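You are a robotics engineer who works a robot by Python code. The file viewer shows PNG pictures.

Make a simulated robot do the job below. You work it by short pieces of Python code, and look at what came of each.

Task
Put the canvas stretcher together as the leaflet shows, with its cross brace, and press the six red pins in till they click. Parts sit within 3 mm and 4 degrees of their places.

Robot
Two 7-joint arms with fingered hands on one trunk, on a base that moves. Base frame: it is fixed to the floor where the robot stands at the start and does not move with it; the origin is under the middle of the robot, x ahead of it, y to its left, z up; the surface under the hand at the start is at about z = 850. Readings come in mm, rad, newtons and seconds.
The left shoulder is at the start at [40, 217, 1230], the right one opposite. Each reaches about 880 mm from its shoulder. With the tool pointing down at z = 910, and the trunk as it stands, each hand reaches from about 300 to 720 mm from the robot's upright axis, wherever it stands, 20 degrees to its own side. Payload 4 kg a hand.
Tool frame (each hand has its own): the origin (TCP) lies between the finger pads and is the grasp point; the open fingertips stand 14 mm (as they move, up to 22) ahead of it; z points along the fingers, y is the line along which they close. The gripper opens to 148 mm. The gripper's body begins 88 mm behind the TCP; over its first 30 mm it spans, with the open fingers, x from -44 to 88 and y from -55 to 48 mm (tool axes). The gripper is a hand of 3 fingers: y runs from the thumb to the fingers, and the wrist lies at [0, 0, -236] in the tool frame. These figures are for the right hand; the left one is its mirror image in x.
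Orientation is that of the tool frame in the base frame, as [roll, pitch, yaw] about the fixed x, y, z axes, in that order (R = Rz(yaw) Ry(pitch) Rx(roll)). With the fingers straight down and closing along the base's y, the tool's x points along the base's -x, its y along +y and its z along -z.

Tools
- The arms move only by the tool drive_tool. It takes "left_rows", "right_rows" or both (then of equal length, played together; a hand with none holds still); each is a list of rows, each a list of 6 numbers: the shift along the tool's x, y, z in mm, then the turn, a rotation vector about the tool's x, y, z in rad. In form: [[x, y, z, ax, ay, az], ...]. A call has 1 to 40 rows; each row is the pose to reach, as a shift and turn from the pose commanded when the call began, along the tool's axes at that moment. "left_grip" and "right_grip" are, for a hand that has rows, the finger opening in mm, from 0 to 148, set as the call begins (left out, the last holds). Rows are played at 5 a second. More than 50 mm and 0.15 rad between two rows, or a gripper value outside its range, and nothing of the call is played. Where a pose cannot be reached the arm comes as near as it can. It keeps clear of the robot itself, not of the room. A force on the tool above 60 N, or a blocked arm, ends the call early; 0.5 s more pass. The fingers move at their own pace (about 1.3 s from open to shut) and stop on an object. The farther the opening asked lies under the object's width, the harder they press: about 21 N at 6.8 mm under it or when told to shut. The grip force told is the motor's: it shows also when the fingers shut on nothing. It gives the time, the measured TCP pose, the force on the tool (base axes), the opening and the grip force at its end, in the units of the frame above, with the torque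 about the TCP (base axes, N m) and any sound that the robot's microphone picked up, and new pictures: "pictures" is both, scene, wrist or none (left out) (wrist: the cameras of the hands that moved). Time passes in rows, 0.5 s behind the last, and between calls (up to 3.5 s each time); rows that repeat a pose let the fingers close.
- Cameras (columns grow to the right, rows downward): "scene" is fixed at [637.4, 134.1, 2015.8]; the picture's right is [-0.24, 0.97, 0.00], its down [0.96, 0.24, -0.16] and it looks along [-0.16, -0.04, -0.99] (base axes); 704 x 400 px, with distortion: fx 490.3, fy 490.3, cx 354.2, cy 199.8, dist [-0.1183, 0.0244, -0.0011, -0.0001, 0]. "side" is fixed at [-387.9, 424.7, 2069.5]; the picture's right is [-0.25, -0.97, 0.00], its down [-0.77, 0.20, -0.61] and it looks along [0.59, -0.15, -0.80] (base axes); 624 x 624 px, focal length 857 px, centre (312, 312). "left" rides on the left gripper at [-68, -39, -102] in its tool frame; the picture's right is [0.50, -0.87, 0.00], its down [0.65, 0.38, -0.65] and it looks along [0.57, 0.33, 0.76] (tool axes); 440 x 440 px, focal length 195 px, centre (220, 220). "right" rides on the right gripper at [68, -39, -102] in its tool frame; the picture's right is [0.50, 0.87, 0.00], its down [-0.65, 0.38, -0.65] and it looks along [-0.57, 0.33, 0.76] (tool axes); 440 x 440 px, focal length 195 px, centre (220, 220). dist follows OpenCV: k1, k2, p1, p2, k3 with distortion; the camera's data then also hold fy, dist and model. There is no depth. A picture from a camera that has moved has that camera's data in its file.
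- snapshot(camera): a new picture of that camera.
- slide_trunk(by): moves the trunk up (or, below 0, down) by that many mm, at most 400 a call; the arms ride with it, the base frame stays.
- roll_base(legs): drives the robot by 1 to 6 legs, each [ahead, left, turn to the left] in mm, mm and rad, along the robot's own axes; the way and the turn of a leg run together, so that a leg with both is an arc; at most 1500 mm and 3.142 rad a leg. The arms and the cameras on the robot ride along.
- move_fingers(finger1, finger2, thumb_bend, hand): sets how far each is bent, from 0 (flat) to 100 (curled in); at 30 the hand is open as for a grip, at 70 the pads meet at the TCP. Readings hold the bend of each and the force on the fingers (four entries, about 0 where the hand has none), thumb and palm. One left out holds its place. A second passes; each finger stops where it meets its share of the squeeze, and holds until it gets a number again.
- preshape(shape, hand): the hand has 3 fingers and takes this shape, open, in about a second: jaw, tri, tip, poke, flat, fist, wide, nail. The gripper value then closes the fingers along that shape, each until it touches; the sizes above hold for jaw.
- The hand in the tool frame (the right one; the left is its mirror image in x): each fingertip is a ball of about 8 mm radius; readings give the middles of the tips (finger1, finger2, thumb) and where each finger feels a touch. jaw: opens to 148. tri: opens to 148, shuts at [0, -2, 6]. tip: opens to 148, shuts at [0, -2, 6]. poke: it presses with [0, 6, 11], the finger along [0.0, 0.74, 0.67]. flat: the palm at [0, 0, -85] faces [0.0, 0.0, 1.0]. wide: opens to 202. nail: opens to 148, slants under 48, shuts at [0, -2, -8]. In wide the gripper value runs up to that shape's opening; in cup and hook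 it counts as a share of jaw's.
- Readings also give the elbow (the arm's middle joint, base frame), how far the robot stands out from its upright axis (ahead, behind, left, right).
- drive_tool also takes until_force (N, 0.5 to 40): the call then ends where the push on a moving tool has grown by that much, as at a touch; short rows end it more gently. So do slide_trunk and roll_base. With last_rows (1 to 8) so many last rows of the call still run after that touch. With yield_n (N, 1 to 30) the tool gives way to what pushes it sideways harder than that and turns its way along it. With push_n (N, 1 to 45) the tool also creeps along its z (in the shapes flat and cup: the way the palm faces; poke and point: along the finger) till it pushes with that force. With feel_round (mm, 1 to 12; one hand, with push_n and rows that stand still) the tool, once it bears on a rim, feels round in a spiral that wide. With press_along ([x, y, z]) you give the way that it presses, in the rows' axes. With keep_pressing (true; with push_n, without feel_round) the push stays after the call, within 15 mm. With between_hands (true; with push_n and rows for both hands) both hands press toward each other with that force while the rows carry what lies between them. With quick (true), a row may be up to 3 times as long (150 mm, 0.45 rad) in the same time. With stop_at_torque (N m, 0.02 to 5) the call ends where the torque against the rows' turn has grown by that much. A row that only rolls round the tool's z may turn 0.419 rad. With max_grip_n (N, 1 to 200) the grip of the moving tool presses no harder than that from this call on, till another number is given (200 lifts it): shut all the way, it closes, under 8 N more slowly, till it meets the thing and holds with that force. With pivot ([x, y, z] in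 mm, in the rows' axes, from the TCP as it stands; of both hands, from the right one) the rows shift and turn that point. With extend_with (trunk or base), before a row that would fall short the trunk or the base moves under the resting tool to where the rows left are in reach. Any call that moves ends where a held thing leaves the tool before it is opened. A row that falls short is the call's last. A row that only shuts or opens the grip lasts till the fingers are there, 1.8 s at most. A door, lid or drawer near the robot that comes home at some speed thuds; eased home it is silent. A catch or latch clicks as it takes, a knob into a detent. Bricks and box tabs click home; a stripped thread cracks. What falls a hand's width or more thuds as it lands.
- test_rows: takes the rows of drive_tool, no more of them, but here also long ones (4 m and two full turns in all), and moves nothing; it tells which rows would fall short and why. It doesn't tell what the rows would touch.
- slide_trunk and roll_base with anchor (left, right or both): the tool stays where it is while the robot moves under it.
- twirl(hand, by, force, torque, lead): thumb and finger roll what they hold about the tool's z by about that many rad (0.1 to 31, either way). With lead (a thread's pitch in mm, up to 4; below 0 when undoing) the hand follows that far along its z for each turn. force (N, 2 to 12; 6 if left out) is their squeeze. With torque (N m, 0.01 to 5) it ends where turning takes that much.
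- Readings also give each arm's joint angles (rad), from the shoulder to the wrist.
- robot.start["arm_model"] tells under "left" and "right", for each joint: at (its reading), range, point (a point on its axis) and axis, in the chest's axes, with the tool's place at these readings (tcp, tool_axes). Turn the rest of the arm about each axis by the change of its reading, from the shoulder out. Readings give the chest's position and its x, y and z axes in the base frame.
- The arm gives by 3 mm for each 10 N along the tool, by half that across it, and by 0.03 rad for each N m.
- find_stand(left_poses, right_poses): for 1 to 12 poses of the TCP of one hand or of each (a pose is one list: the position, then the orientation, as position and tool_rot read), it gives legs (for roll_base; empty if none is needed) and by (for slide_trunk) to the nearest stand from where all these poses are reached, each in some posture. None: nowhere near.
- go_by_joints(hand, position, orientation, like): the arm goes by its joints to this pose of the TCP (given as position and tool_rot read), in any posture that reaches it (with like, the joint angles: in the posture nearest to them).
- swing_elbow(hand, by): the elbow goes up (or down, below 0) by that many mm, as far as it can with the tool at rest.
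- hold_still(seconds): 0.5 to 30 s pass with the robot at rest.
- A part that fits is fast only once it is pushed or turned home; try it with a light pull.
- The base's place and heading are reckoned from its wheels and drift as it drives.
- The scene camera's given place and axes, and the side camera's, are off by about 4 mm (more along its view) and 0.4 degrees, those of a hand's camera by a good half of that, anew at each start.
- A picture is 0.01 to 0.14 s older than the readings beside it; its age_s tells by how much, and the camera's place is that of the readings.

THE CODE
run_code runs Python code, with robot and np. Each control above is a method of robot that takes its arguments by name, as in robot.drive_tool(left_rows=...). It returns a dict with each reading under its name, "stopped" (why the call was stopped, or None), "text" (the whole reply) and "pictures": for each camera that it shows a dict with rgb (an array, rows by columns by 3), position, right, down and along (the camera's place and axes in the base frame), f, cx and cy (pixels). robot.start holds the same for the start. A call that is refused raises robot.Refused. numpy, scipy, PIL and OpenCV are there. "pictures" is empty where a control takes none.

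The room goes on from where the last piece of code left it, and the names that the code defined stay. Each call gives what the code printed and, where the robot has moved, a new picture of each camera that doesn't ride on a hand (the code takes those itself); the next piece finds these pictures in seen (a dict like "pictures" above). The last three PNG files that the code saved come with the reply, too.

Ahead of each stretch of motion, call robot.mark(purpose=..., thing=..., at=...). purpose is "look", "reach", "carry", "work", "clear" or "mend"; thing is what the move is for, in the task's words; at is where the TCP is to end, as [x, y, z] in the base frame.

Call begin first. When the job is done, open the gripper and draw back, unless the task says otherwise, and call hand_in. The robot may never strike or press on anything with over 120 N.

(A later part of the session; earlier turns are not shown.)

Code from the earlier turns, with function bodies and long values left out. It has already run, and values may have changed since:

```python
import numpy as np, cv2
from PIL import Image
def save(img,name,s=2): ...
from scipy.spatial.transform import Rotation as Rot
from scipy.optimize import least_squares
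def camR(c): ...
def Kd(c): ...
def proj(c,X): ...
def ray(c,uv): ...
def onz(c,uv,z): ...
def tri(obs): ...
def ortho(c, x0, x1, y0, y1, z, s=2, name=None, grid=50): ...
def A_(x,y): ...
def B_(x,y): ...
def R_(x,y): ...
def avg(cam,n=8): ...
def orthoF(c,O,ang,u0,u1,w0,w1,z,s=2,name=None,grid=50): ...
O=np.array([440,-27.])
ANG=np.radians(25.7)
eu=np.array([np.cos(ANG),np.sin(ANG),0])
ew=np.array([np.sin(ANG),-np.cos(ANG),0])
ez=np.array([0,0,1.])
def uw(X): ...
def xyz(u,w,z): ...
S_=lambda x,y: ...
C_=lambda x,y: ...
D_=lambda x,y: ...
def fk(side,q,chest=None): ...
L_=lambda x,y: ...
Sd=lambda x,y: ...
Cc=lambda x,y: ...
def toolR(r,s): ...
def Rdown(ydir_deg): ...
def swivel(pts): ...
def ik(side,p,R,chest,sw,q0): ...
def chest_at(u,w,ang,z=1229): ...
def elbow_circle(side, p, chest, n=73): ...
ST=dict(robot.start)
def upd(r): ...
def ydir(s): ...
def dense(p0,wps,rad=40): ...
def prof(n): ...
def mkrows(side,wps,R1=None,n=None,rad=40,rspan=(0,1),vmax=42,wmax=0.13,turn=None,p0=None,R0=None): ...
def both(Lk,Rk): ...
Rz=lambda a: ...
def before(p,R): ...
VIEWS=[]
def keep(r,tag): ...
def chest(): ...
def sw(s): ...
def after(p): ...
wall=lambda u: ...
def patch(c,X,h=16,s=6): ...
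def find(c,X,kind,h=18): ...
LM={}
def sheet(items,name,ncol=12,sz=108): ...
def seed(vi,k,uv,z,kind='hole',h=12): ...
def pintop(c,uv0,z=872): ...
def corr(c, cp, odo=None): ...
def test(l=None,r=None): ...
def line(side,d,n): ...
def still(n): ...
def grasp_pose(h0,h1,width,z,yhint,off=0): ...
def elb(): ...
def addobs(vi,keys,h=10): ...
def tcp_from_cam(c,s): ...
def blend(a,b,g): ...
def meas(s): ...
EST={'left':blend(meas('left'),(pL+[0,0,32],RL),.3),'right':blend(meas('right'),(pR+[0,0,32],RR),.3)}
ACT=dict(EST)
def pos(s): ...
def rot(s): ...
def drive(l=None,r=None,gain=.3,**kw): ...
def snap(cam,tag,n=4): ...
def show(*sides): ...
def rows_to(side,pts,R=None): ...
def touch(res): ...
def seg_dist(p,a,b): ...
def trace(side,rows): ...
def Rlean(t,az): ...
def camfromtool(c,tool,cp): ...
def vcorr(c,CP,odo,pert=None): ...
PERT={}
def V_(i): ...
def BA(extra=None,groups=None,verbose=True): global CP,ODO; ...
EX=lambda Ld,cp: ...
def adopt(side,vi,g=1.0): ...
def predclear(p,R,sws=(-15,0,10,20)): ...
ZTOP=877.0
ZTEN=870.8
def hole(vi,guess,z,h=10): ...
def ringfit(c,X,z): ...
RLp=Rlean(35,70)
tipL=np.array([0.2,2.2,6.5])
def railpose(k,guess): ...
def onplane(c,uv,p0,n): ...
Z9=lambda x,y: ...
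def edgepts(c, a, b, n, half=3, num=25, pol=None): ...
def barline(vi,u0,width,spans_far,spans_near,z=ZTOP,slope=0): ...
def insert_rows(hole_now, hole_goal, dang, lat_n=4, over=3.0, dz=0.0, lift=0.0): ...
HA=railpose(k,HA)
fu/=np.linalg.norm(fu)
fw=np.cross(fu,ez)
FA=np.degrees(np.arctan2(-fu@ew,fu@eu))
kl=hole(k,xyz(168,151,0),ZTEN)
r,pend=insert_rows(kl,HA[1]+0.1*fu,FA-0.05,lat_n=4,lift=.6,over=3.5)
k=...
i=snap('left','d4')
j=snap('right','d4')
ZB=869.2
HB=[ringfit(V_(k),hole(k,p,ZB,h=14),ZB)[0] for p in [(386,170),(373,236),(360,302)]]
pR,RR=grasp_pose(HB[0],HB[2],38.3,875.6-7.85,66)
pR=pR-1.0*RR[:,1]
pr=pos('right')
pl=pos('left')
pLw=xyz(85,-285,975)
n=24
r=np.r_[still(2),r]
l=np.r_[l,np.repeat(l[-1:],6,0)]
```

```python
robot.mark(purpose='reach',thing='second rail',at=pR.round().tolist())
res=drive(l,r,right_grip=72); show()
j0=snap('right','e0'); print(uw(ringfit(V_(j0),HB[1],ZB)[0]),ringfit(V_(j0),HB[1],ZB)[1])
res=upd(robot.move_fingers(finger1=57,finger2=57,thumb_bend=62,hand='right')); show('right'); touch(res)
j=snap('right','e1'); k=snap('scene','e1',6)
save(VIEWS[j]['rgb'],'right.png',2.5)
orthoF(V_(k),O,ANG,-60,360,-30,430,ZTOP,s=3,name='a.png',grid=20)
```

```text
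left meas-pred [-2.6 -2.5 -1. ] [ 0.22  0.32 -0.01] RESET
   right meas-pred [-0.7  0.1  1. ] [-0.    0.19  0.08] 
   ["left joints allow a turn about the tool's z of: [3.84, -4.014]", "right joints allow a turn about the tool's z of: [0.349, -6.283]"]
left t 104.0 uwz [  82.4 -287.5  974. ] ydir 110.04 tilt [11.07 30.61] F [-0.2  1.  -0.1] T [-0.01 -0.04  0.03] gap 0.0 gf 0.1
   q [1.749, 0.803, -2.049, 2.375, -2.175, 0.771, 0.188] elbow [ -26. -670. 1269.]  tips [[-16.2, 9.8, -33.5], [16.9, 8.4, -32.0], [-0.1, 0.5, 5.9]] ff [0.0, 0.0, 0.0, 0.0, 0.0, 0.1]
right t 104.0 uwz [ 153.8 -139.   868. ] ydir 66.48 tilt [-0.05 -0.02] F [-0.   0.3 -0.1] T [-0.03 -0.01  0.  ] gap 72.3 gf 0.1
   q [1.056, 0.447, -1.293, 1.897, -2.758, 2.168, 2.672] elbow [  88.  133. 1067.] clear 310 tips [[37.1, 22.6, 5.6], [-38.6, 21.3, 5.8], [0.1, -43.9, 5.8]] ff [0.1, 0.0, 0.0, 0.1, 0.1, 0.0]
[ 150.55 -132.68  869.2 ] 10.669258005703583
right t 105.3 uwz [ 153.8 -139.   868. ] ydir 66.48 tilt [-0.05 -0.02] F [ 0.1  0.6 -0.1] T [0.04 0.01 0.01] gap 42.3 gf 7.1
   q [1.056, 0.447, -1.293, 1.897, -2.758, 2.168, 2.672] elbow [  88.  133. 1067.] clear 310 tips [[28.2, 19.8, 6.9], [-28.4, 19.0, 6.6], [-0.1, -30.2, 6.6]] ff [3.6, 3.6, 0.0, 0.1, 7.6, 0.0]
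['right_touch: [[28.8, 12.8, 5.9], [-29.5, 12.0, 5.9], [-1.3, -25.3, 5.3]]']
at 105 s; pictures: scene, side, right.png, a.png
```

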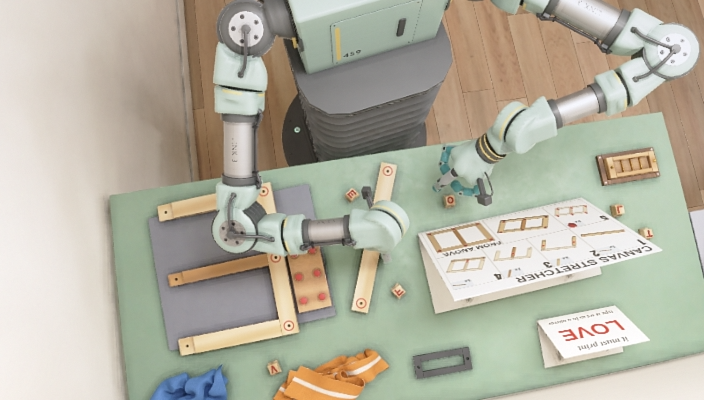

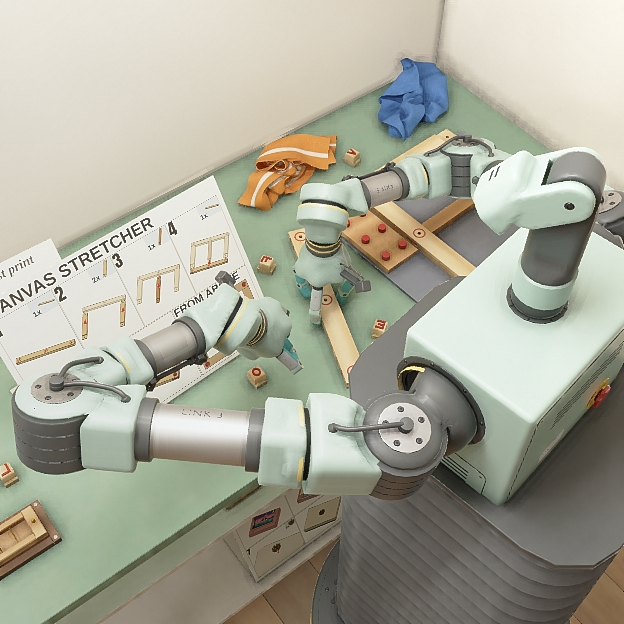

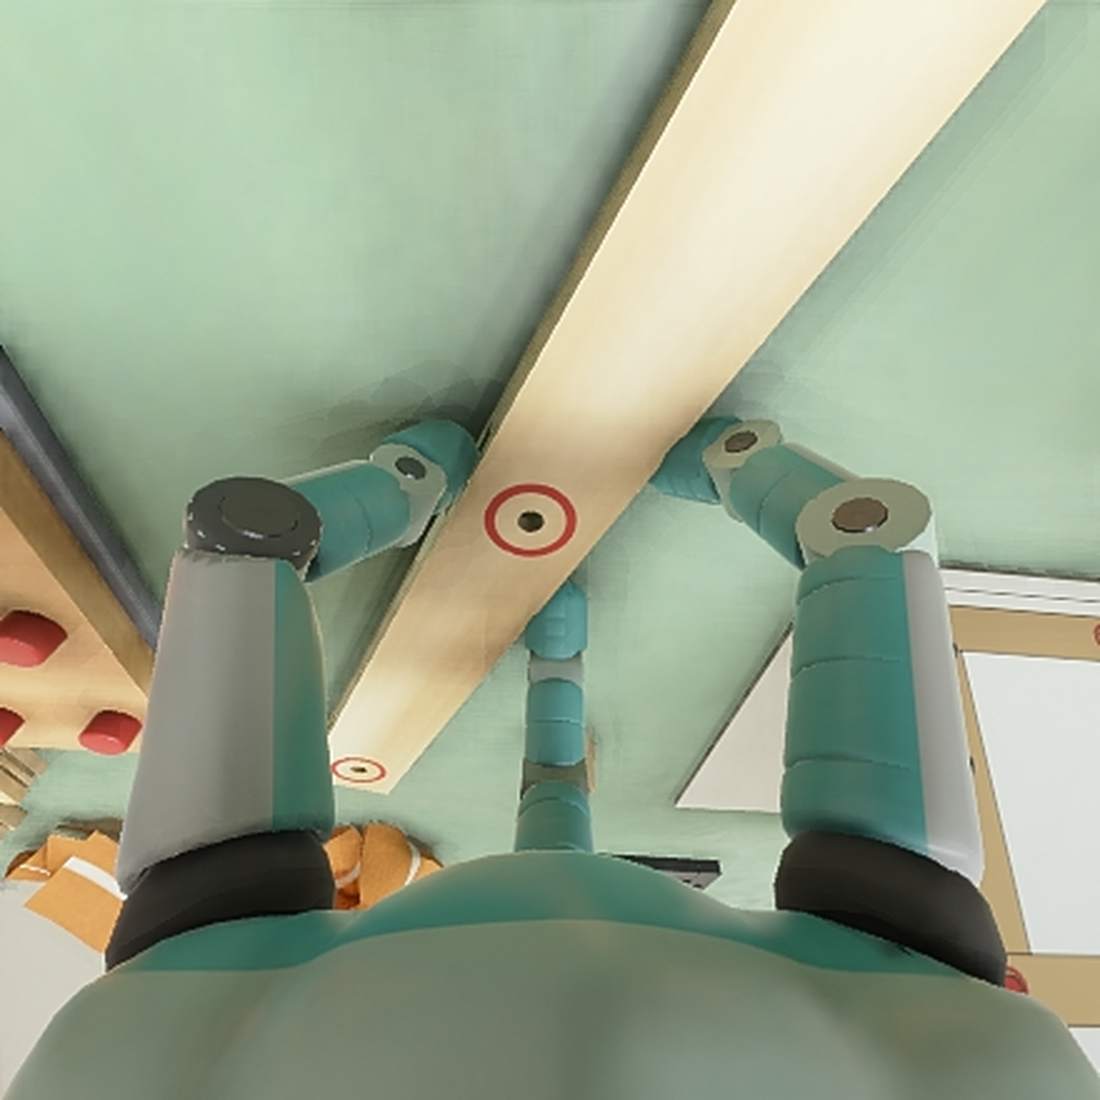

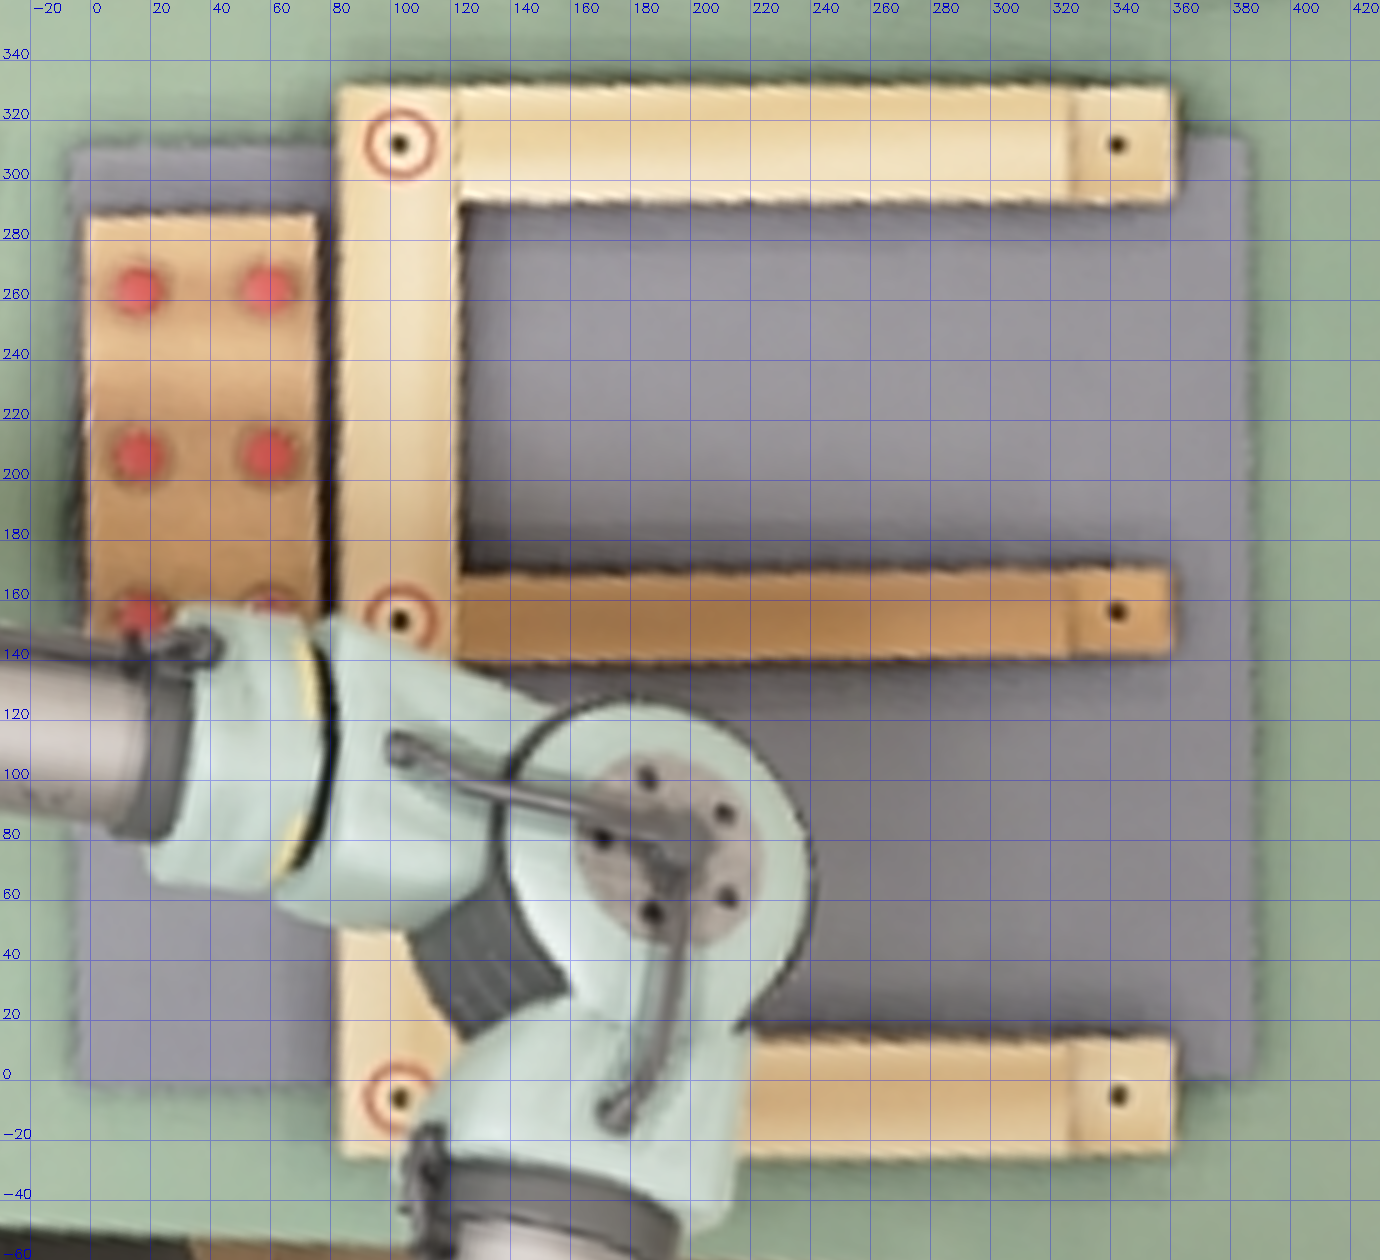

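```python
HA=railpose(k,HA)
TT=[hole(k,xyz(*g,0),ZTEN) for g in [(-6,345),(155.5,345),(312,345)]]; print([uw(t).round(2) for t in TT])
def faceview(c,p0,ax,up,a0,a1,b0,b1,s=20):
    A_,B_2=np.meshgrid(np.arange(a0,a1,1/s),np.arange(b1,b0,-1/s))
    uv=proj(c,p0+A_.ravel()[:,None]*ax+B_2.ravel()[:,None]*up).astype(np.float32)
    im=np.ascontiguousarray(cv2.remap(c['rgb'],uv[:,0].reshape(A_.shape),uv[:,1].reshape(A_.shape),cv2.INTER_CUBIC))
    for a in np.arange(np.ceil(a0/5)*5,a1,5): cv2.line(im,(int((a-a0)*s),0),(int((a-a0)*s),12),(0,0,255),1); cv2.putText(im,str(int(a)),(int((a-a0)*s)+2,24),0,.45,(0,0,255),1)
    for b in np.arange(np.ceil(b0/2)*2,b1,2): cv2.line(im,(0,int((b1-b)*s)),(12,int((b1-b)*s)),(0,0,255),1); cv2.putText(im,str(int(b)),(14,int((b1-b)*s)+4),0,.45,(0,0,255),1)
    return im
dA=(LM['A2']-LM['A0']);dA/=np.linalg.norm(dA); nA=np.cross(ez,dA)
im1=faceview(V_(5),LM['A1']-19.1*nA,dA,ez,-28,28,-21,3)
Image.fromarray(np.clip(im1*1.6,0,255).astype(np.uint8)).save('a.png')
orthoF(V_(27),O,ANG,148,188,125,175,ZTEN,s=22,name='b.png',grid=5)
```

```text
ring [ -6.14 103.29] [ -5.93 103.51] 10.61
  ring [153.07 103.22] [153.05 103.85] 10.8
  ring [312.06 103.  ] [312.06 103.39] 10.79
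[array([ -6.42, 344.98, 870.8 ]), array([155.73, 344.52, 870.8 ]), array([312.23, 344.55, 870.8 ])]
at 105 s; pictures: a.png, b.png
```

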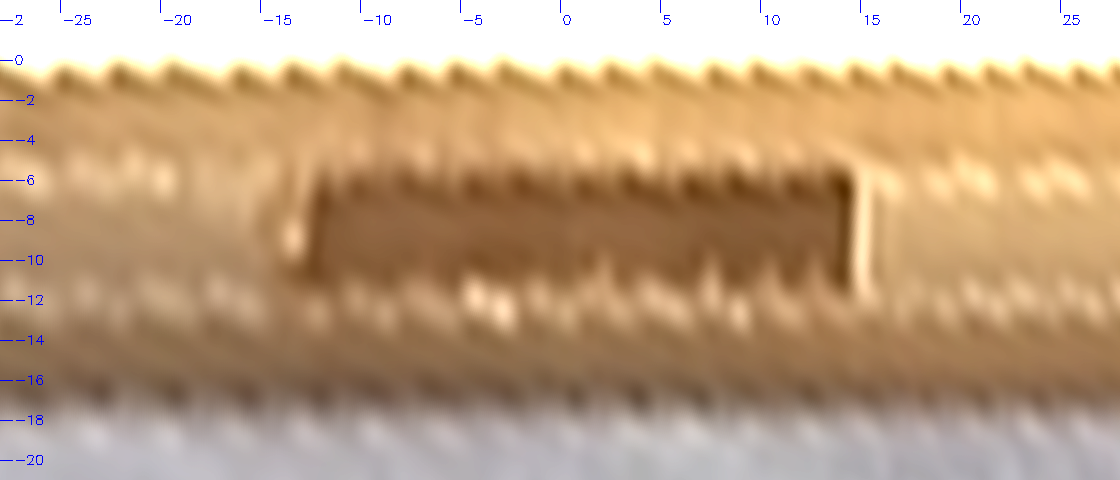

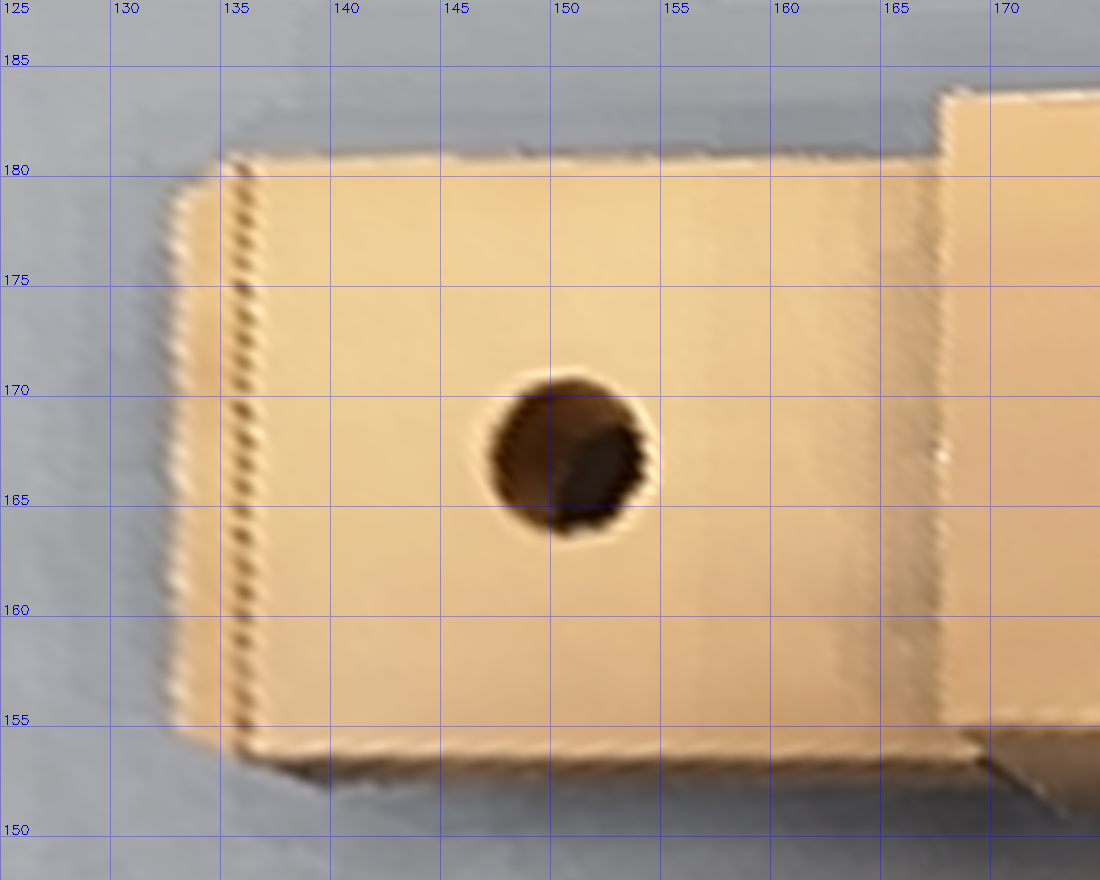

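```python
def ringz(vi,guess,z):
    c=V_(vi); X,rad=ringfit(c,guess,z); s_=10.705/rad; return c['position']+(X-c['position'])*s_
b1=ringz(j,onz(V_(j),R_(531,521),ZB),ZB); print(uw(b1))
b2=hole(j,R_(359,770),b1[2]); print(uw(b2),np.linalg.norm(b2-b1))
e0,e2=[ringfit(V_(k),hole(k,h,ZB),ZB)[0] for h in (HB[0],HB[2])]; print(uw(e0),uw(e2),uw((e0+e2)/2))
d=e2-e0; d/=np.linalg.norm(d); print(np.degrees(np.arctan2(d@ew,d@eu)),np.degrees(np.arctan2((b2-b1)@ew,(b2-b1)@eu)))
pr=pos('right'); Rr=rot('right'); INH=dict(c=Rr.T@(b1-pr),d=Rr.T@d); print(INH)
def railgoal(u,w,yaw,z):
    g=np.cos(np.radians(yaw))*eu-np.sin(np.radians(yaw))*ew; R0=rot('right'); d0=R0@INH['d']
    R1=Rz(np.arctan2(np.cross(d0,g)[2],d0@g))@R0; p=xyz(u,w,0)-R1@INH['c']; p[2]=z; return p,R1
p1,R1=railgoal(155.8,394,-2.2,876.0+2.5)
pl=pos('left'); pLp=xyz(130,102.5,877+9.3)-RLp@tipL
r=mkrows('right',[pr+[0,0,58],np.r_[p1[:2],pr[2]+58],p1],R1=R1,rad=[24,22],rspan=(.08,.6),vmax=36); n=len(r)
l=np.r_[still(3),mkrows('left',[np.r_[pLp[:2],945],pLp+[0,0,5]],R1=RLp,rad=30,n=n-3)]
for (p,R),(p2,R2) in zip(trace('left',l),trace('right',r)): print(uw(p).round(),uw(p2).round(),round(np.linalg.norm(p-p2)))
print(predclear(p1,R1)); test(l,r)
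```

```text
[ 151.49 -133.82  868.96]
[298.77 -69.76 868.96] 160.61128178859022
[   5.08 -195.92  869.2 ] [296.7 -68.7 869.2] [ 150.89 -132.31  869.2 ]
23.569794727617055 23.505137153306865
{'c': array([ 0.04, -5.72, -0.92]), 'd': array([-1., -0., -0.])}
[  82. -287.  974.] [ 154. -139.  874.] 193
[  82. -287.  974.] [ 154. -139.  887.] 186
[  82. -287.  974.] [ 154. -139.  908.] 178
[  83. -283.  974.] [ 154. -120.  926.] 184
[  84. -270.  973.] [154. -87. 926.] 202
[  87. -251.  971.] [154. -52. 926.] 215
[  90. -226.  969.] [154. -18. 926.] 222
[  93. -199.  967.] [154.  17. 926.] 228
[  97. -171.  965.] [155.  51. 926.] 233
[ 100. -143.  963.] [155.  86. 926.] 239
[ 103. -116.  961.] [155. 121. 926.] 244
[107. -88. 959.] [155. 155. 926.] 250
[110. -60. 957.] [155. 190. 926.] 256
[113. -32. 955.] [155. 224. 926.] 262
[117.  -5. 953.] [156. 259. 926.] 268
[120.  23. 951.] [156. 294. 926.] 274
[123.  51. 949.] [156. 328. 926.] 280
[127.  78. 946.] [156. 361. 926.] 285
[129.  98. 933.] [156. 385. 917.] 289
[130. 101. 914.] [156. 388. 897.] 289
[130. 101. 903.] [156. 388. 884.] 289
[130. 101. 898.] [156. 388. 878.] 290
[(-15, 70, np.float64(0.0)), (0, 59, np.float64(0.0)), (10, 57, np.float64(0.0)), (20, 59, np.float64(0.0))]
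every row is in reach
at 105 s; pictures: scene, side
```

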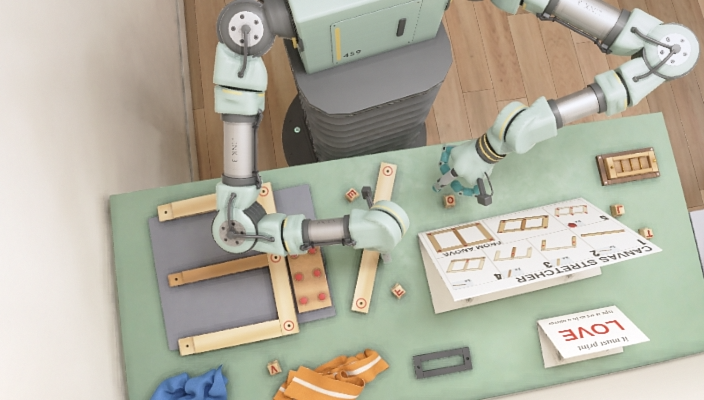

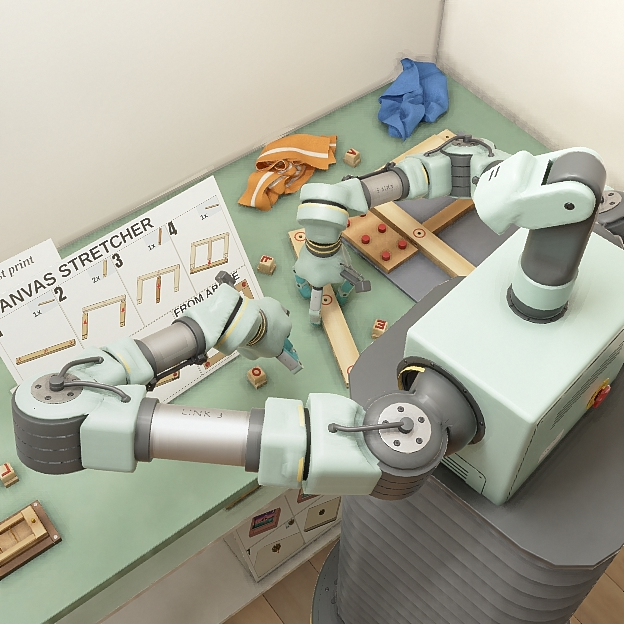

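```python
robot.mark(purpose='carry',thing='second rail',at=p1.round().tolist())
res=drive(l,r); show(); touch(res)
robot.mark(purpose='work',thing='hold the first rail down',at=pLp.round().tolist())
dn=(rot('left').T@(-ez)).tolist()
l=np.r_[line('left',[0,0,-4],2),np.repeat(line('left',[0,0,-4],1),6,0)]
res=drive(l=l,push_n=15,press_along=dn,keep_pressing=True); show('left'); touch(res)
i=snap('left','f1'); j=snap('right','f1'); k=snap('scene','f1',6); m=snap('side','f1',6)
save(VIEWS[j]['rgb'],'right.png',2.5); save(VIEWS[i]['rgb'][20:260,300:440],'left.png',5)
orthoF(V_(k),O,ANG,-60,360,-10,450,ZTOP,s=3,name='a.png',grid=20)
```

```text
left meas-pred [2.2 0.  1.5] [0.04 0.02 0.35] 
   right meas-pred [ 0.2  0.4 -0.3] [ 0.05  0.23 -0.04] 
   ["left joints allow a turn about the tool's z of: [3.665, -3.142]", "right joints allow a turn about the tool's z of: [1.745, -4.189]"]
left t 111.2 uwz [130.2 100.6 898.3] ydir 110.10 tilt [11.3  30.85] F [ 0.7  0.1 -0.2] T [-0.    0.01 -0.01] gap 0.0 gf 0.0
   q [1.428, -0.305, -1.881, 1.438, -2.293, 0.89, 0.435] elbow [  75. -297. 1178.]  tips [[-16.2, 9.8, -33.5], [16.9, 8.4, -32.0], [-0.1, 0.5, 5.9]] ff [0.0, 0.1, 0.0, 0.0, 0.0, 0.0]
right t 111.2 uwz [156.1 388.4 878.4] ydir 87.83 tilt [-0.11 -0.05] F [-0.9  0.  -1.8] T [0.   0.01 0.  ] gap 42.0 gf 8.7
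   q [0.901, 1.421, -1.161, 1.422, -2.086, 1.555, 1.243] elbow [-118.  380. 1191.] clear 54 tips [[30.0, 18.0, 7.5], [-29.1, 18.5, 6.2], [-0.1, -30.2, 6.6]] ff [4.2, 4.6, 0.0, 0.1, 9.5, 0.0]
['right_touch: [[30.2, 13.0, 5.7], [-28.6, 12.9, 5.8], [0.1, -24.4, 6.0]]']
   left meas-pred [ 2.5  1.3 -8.6] [-0.29 -0.44  0.16] RESET
   ["left joints allow a turn about the tool's z of: [3.665, -3.142]"]
left t 112.9 uwz [132.3 100.6 889.4] ydir 110.20 tilt [11.61 31.18] F [ 0.3 -2.2 14.3] T [-0.1   0.01  0.04] gap 0.0 gf 0.0
   q [1.398, -0.305, -1.892, 1.417, -2.313, 0.871, 0.433] elbow [  75. -298. 1164.]  tips [[-16.2, 9.8, -33.5], [16.9, 8.4, -32.0], [-0.1, 0.5, 5.9]] ff [0.0, 0.0, 0.0, 0.0, 14.8, 0.0]
['left_touch: [-, -, [0.6, 1.0, 15.6]]', 'right_touch: [[30.2, 12.5, 5.9], [-29.5, 12.7, 5.7], [-0.3, -25.3, 5.3]]']
at 113 s; pictures: scene, side, right.png, left.png, a.png
```

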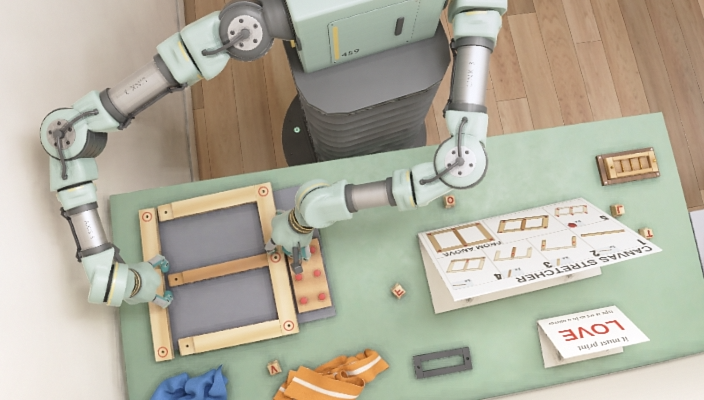

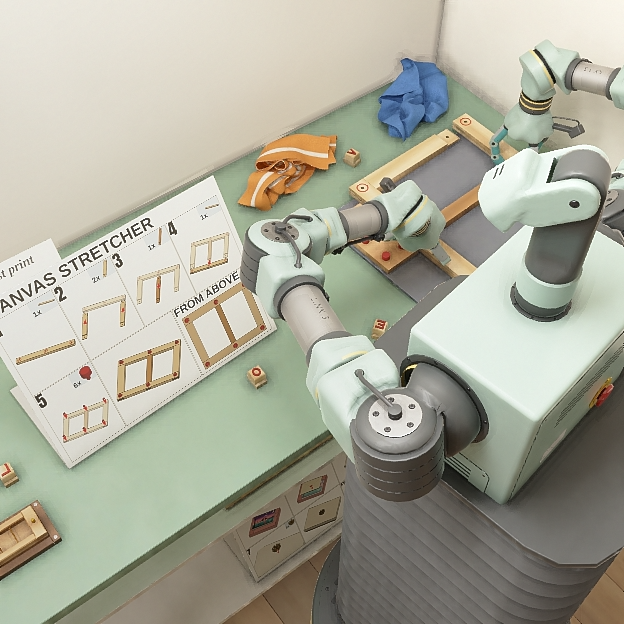

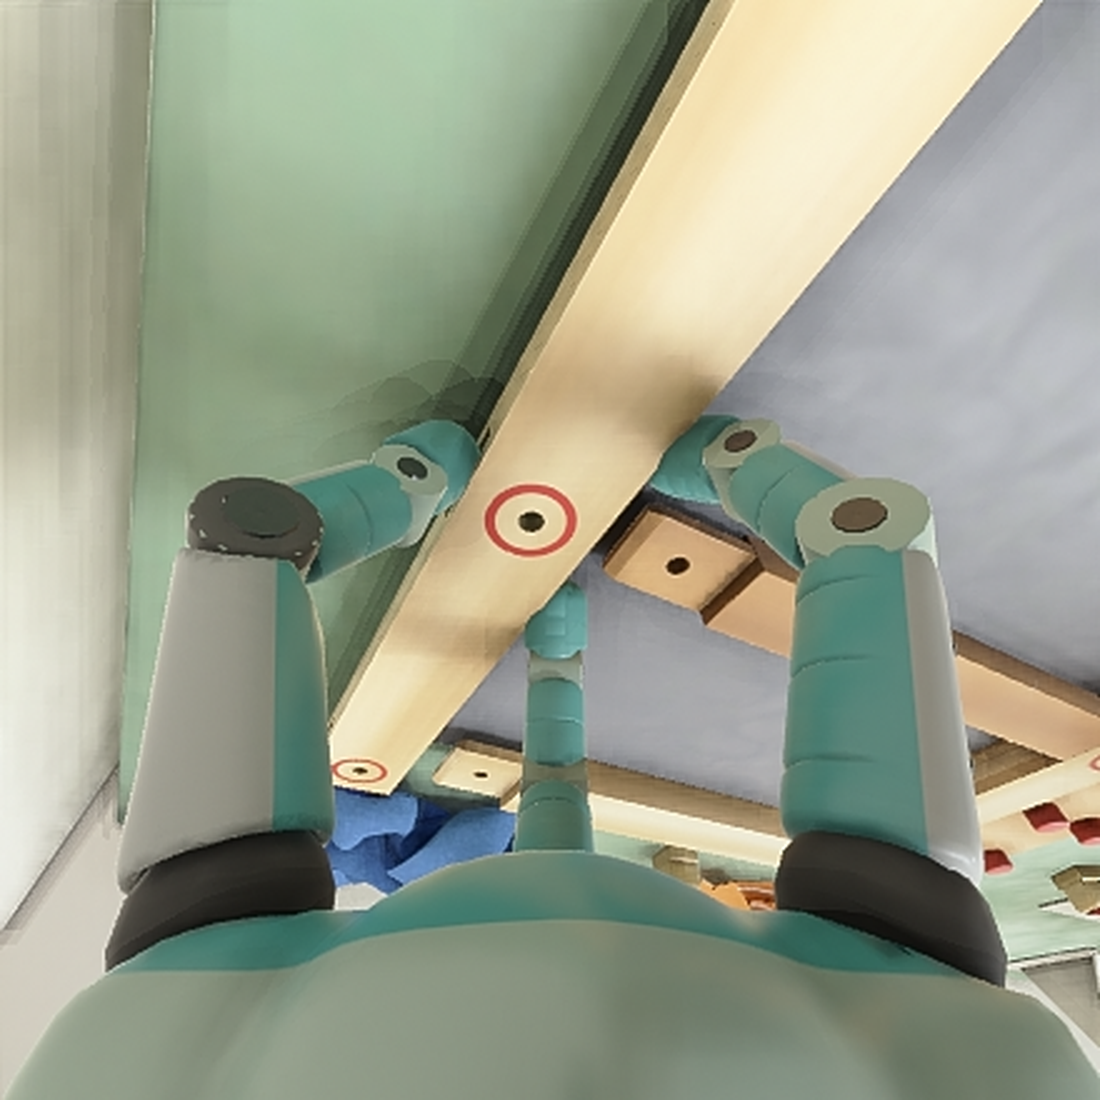

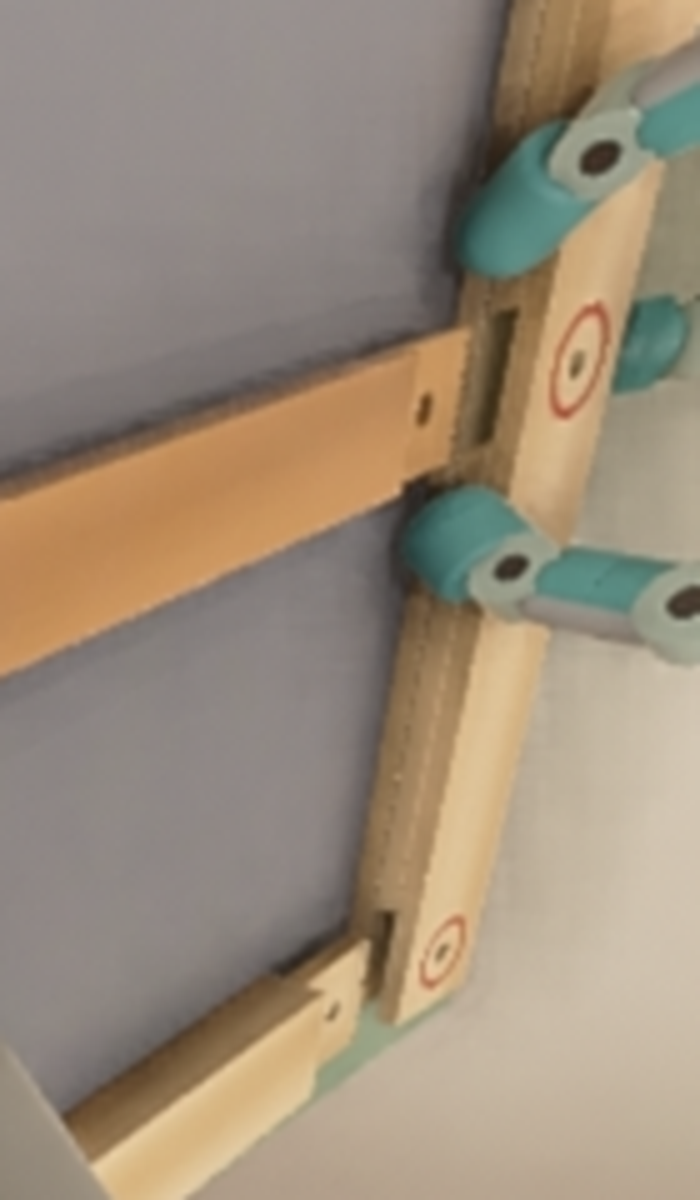

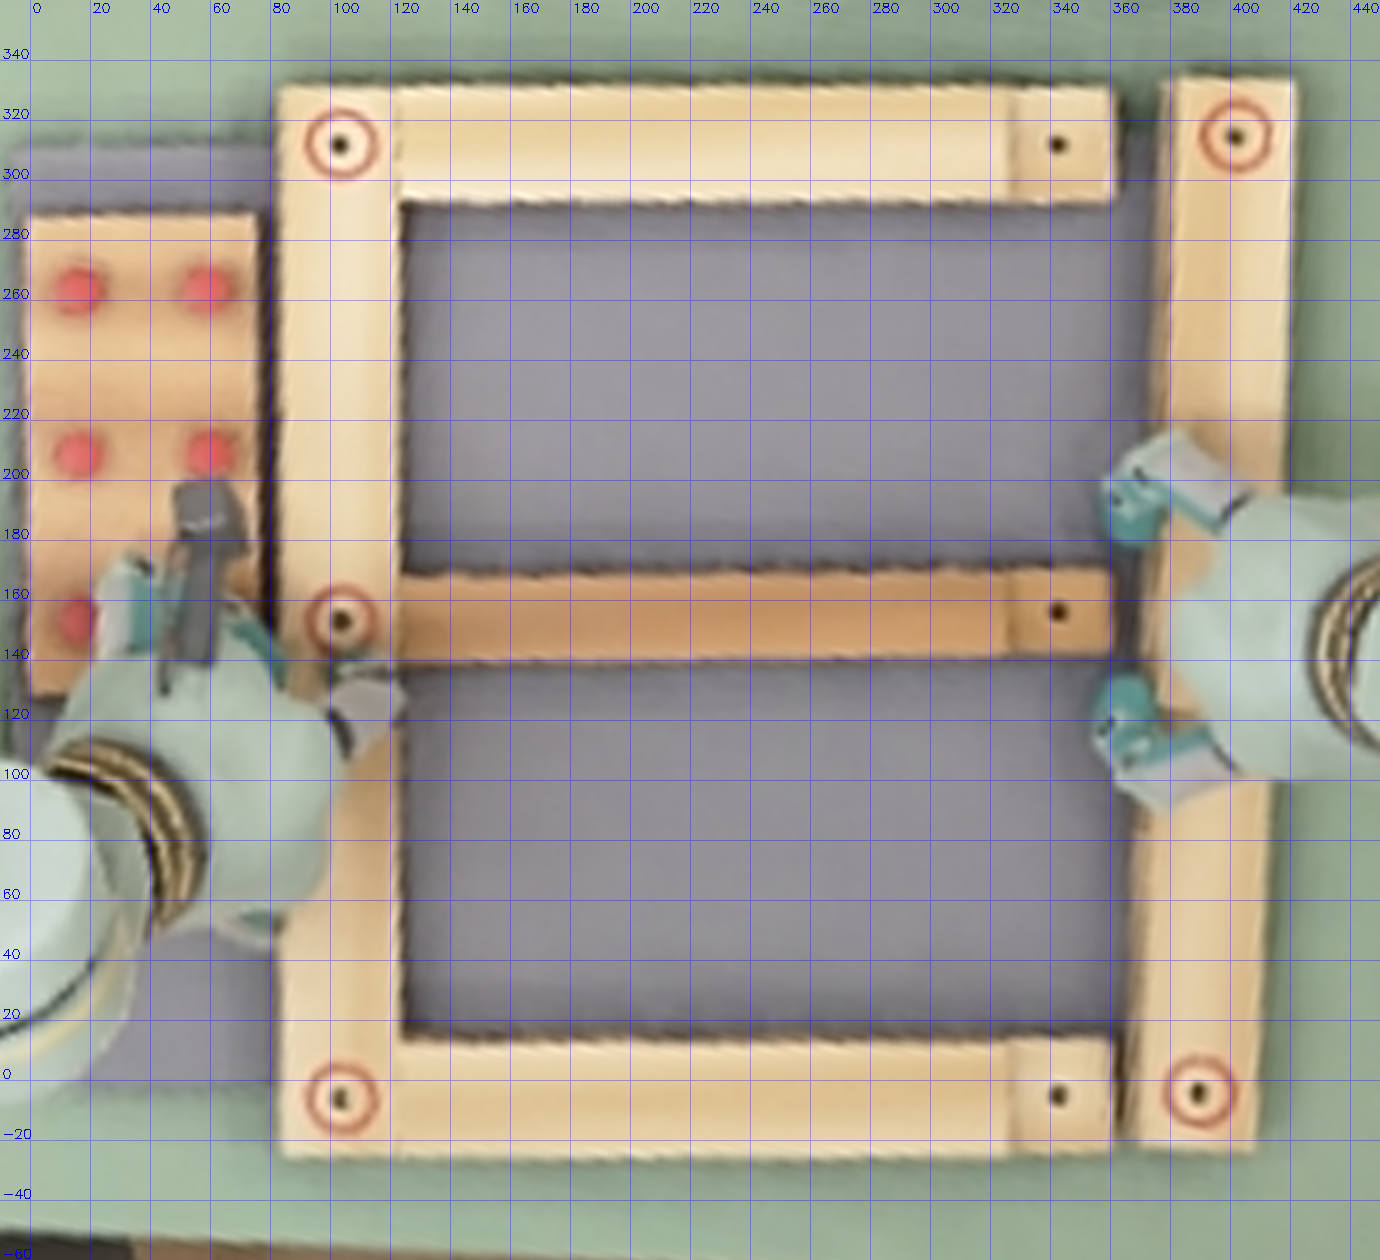

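```python
HA=railpose(k,HA); fu=(HA[2]-HA[0]); fu/=np.linalg.norm(fu); fw=np.cross(fu,ez); FA=np.degrees(np.arctan2(-fu@ew,fu@eu))
TT=[hole(k,t,ZTEN) for t in TT]; print(FA,[uw(t).round(2) for t in TT])
def pix(vi,X,kind='hole',h=10):
    c=V_(vi); f=find(c,X,'hole',h)
    if f is None: return None
    if kind=='ring':
        Y,_=ringfit(c,onz(c,f[0],X[2]),X[2]); return proj(c,Y)[0]
    return f[0]
def pnp(vi,obs,sp=1.2,sr=.004):
    c=VIEWS[vi]; X=np.array([o[0] for o in obs]); U=np.array([o[1] for o in obs]); sg=np.array([[o[2] if len(o)>2 else .25] for o in obs])
    s=least_squares(lambda x:np.r_[((proj(vcorr(c,CP,ODO,x),X)-U)/sg).ravel(),x/np.array([sp]*3+[sr]*3)],np.zeros(6),x_scale=[1,1,1,.003,.003,.003])
    PERT[vi]=s.x; print('pnp',vi,(np.array([eu,ew,ez])@s.x[:3]).round(2),np.degrees(s.x[3:]).round(2),(proj(V_(vi),X)-U).round(1).tolist())
pnp(i,[(HA[1],pix(i,HA[1],'ring'),.4),(HA[0],pix(i,HA[0],'ring')),(TT[1],pix(i,onz(V_(i),(300+425/5,20+408/5),ZTEN),h=14)),(TT[0],pix(i,onz(V_(i),(300+333/5,20+1012/5),ZTEN),h=14))])
pnp(j,[(TT[1],pix(j,TT[1]),.4),(TT[2],pix(j,TT[2]))],sp=.8,sr=.002)
zg=879.5
n0=tri([(V_(k),pix(k,xyz(-4,388,zg),'ring')),(V_(i),pix(i,onz(V_(i),(300+443/5,20+952/5),zg),'ring',16))])
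mid=ringz(j,onz(V_(j),R_(531,521),zg),zg)
n1=tri([(V_(j),proj(V_(j),mid)[0]),(V_(i),pix(i,onz(V_(i),(300+577/5,20+362/5),zg),'ring',16))])
n2=tri([(V_(k),pix(k,xyz(314,401,zg),'ring')),(V_(m),pix(m,xyz(314,401,zg),'ring')),(V_(j),pix(j,onz(V_(j),R_(359,770),zg),'ring'))])
for n_ in (n0,n1,n2): print(uw(n_[0]).round(2),n_[1])
print('ringz',uw(mid).round(2))
```

```text
ring [ -6.25 103.22] [ -6.14 103.91] 10.61
  ring [152.81 103.57] [152.76 103.89] 10.7
  ring [311.83 103.09] [312.02 103.65] 10.77
0.035311373143649544 [array([ -6.44, 344.88, 870.8 ]), array([155.65, 344.94, 870.8 ]), array([312.26, 344.74, 870.8 ])]
pnp 66 [ 1.01  0.99 -0.66] [-0.02 -0.03  0.06] [[0.1, -0.1], [-0.1, 0.0], [-0.0, 0.1], [0.1, -0.2]]
pnp 67 [ 0.14  0.51 -0.27] [-0.01  0.01 -0.02] [[-0.1, -0.0], [-0.0, -0.0]]
[ -3.46 389.29 879.21] [array([-0.,  0.]), array([ 0., -0.])]
[155.62 394.75 879.73] [array([-0.1,  0.1]), array([-0.1,  0.1])]
[314.52 400.78 880.2 ] [array([-0., -0.]), array([-0.1, -0.1]), array([ 0. , -0.1])]
ringz [156.14 394.48 878.86]
at 113 s; pictures: none, as the robot has not moved
```

```python
p0,R0=EST['right']; cen0=np.r_[((n0[0]+n2[0])/2*0.5+0.25*(n1[0]+mid))[:2],879.6]; print(uw(cen0))
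yaw0=np.degrees(np.arctan2(-(n2[0]-n0[0])@ew,(n2[0]-n0[0])@eu)); print(yaw0)
Rp=Rot.from_rotvec(np.radians(-0.16)*np.cross(eu,ez)).as_matrix(); print((Rp@eu)[2])
w0=uw(cen0)[1]; uf=(uw(TT[0])[0]+uw(TT[2])[0])/2; wf=uw(HA[1])[1]+241.2
plan=[(155.85,w0-1.5,yaw0,-1.2),(155.85,w0-4,yaw0,-2.5)]+[(155.85,w0-d_,yaw0,-3.0) for d_ in (6,8,10,11.8,13.5,15.2,17)]
plan+=[(154.9,w0-17.3,yaw0,-3),(153.8,w0-17.6,yaw0,-3),(uf-.1,w0-18,yaw0,-3)]
for f_ in (.2,.4,.6,.8,1): plan.append((uf-.1,w0-18-8*f_,yaw0+(FA-yaw0)*f_,-3))
w_=w0-26
while w_>wf-3.5+1e-6:
    w_=max(w_-(3.5 if w_>wf+6 else (2 if w_>wf+2 else 1)),wf-3.5); plan.append((uf,w_,FA,-3))
rows=[]
for n_,(u_,w_,y_,dz) in enumerate(plan):
    M=Rz(np.radians(y_-yaw0))@(Rp if n_>0 else np.eye(3)); p=xyz(u_,w_,879.6+dz)+M@(p0-cen0); rows.append(np.r_[R0.T@(p-p0),Rot.from_matrix(R0.T@M@R0).as_rotvec()])
r=np.array(rows); print(len(r),uw(p))
if test(r=r):
    robot.mark(purpose='work',thing='second rail onto the three tenons',at=p.round().tolist())
    res=drive(r=r,until_force=7); show(); touch(res)
    i=snap('left','f2'); j=snap('right','f2'); k=snap('scene','f2',6); m=snap('side','f2',6)
    save(VIEWS[j]['rgb'],'right.png',2.5); save(VIEWS[i]['rgb'][20:260,300:440],'left.png',5)
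    orthoF(V_(k),O,ANG,-60,360,-10,450,ZTOP,s=3,name='a.png',grid=20)
```

```text
[155.71 394.83 879.6 ]
-2.0700819664220007
-0.002792523173742489
29 [153.07 334.98 875.41]
every row is in reach
   right meas-pred [0.2 0.5 1.5] [ 0.1   0.06 -0.23] 
   ["right joints allow a turn about the tool's z of: [1.571, -4.363]"]
left t 119.3 uwz [132.3 100.6 889.4] ydir 110.20 tilt [11.61 31.18] F [ 1.2 -1.1 14.3] T [-0.08  0.05  0.01] gap 0.0 gf 0.0
   q [1.398, -0.304, -1.89, 1.417, -2.309, 0.871, 0.428] elbow [  78. -298. 1165.]  tips [[-16.2, 9.8, -33.5], [16.9, 8.4, -32.0], [-0.1, 0.5, 5.9]] ff [0.1, 0.0, 0.0, 0.0, 13.9, 0.0]
right t 119.3 uwz [153.1 335.7 875.5] ydir 89.87 tilt [-0.28 -0.07] F [-0.2  4.  -1. ] T [-0.01 -0.04  0.02] gap 41.3 gf 7.4
   q [0.888, 1.414, -1.157, 1.599, -2.142, 1.566, 1.395] elbow [-117.  382. 1191.] clear 52 tips [[29.0, 17.4, 6.3], [-28.3, 16.9, 4.9], [0.3, -30.5, 8.5]] ff [2.1, 3.2, 0.0, 0.0, 10.1, 0.0]
['left_touch: [-, -, [-0.2, 0.6, 15.3]]', 'right_touch: [[28.7, 11.1, 6.2], [-28.8, 11.2, 5.6], [-0.4, -27.5, 6.3]]']
at 119 s; pictures: scene, side, right.png, left.png, a.png
```

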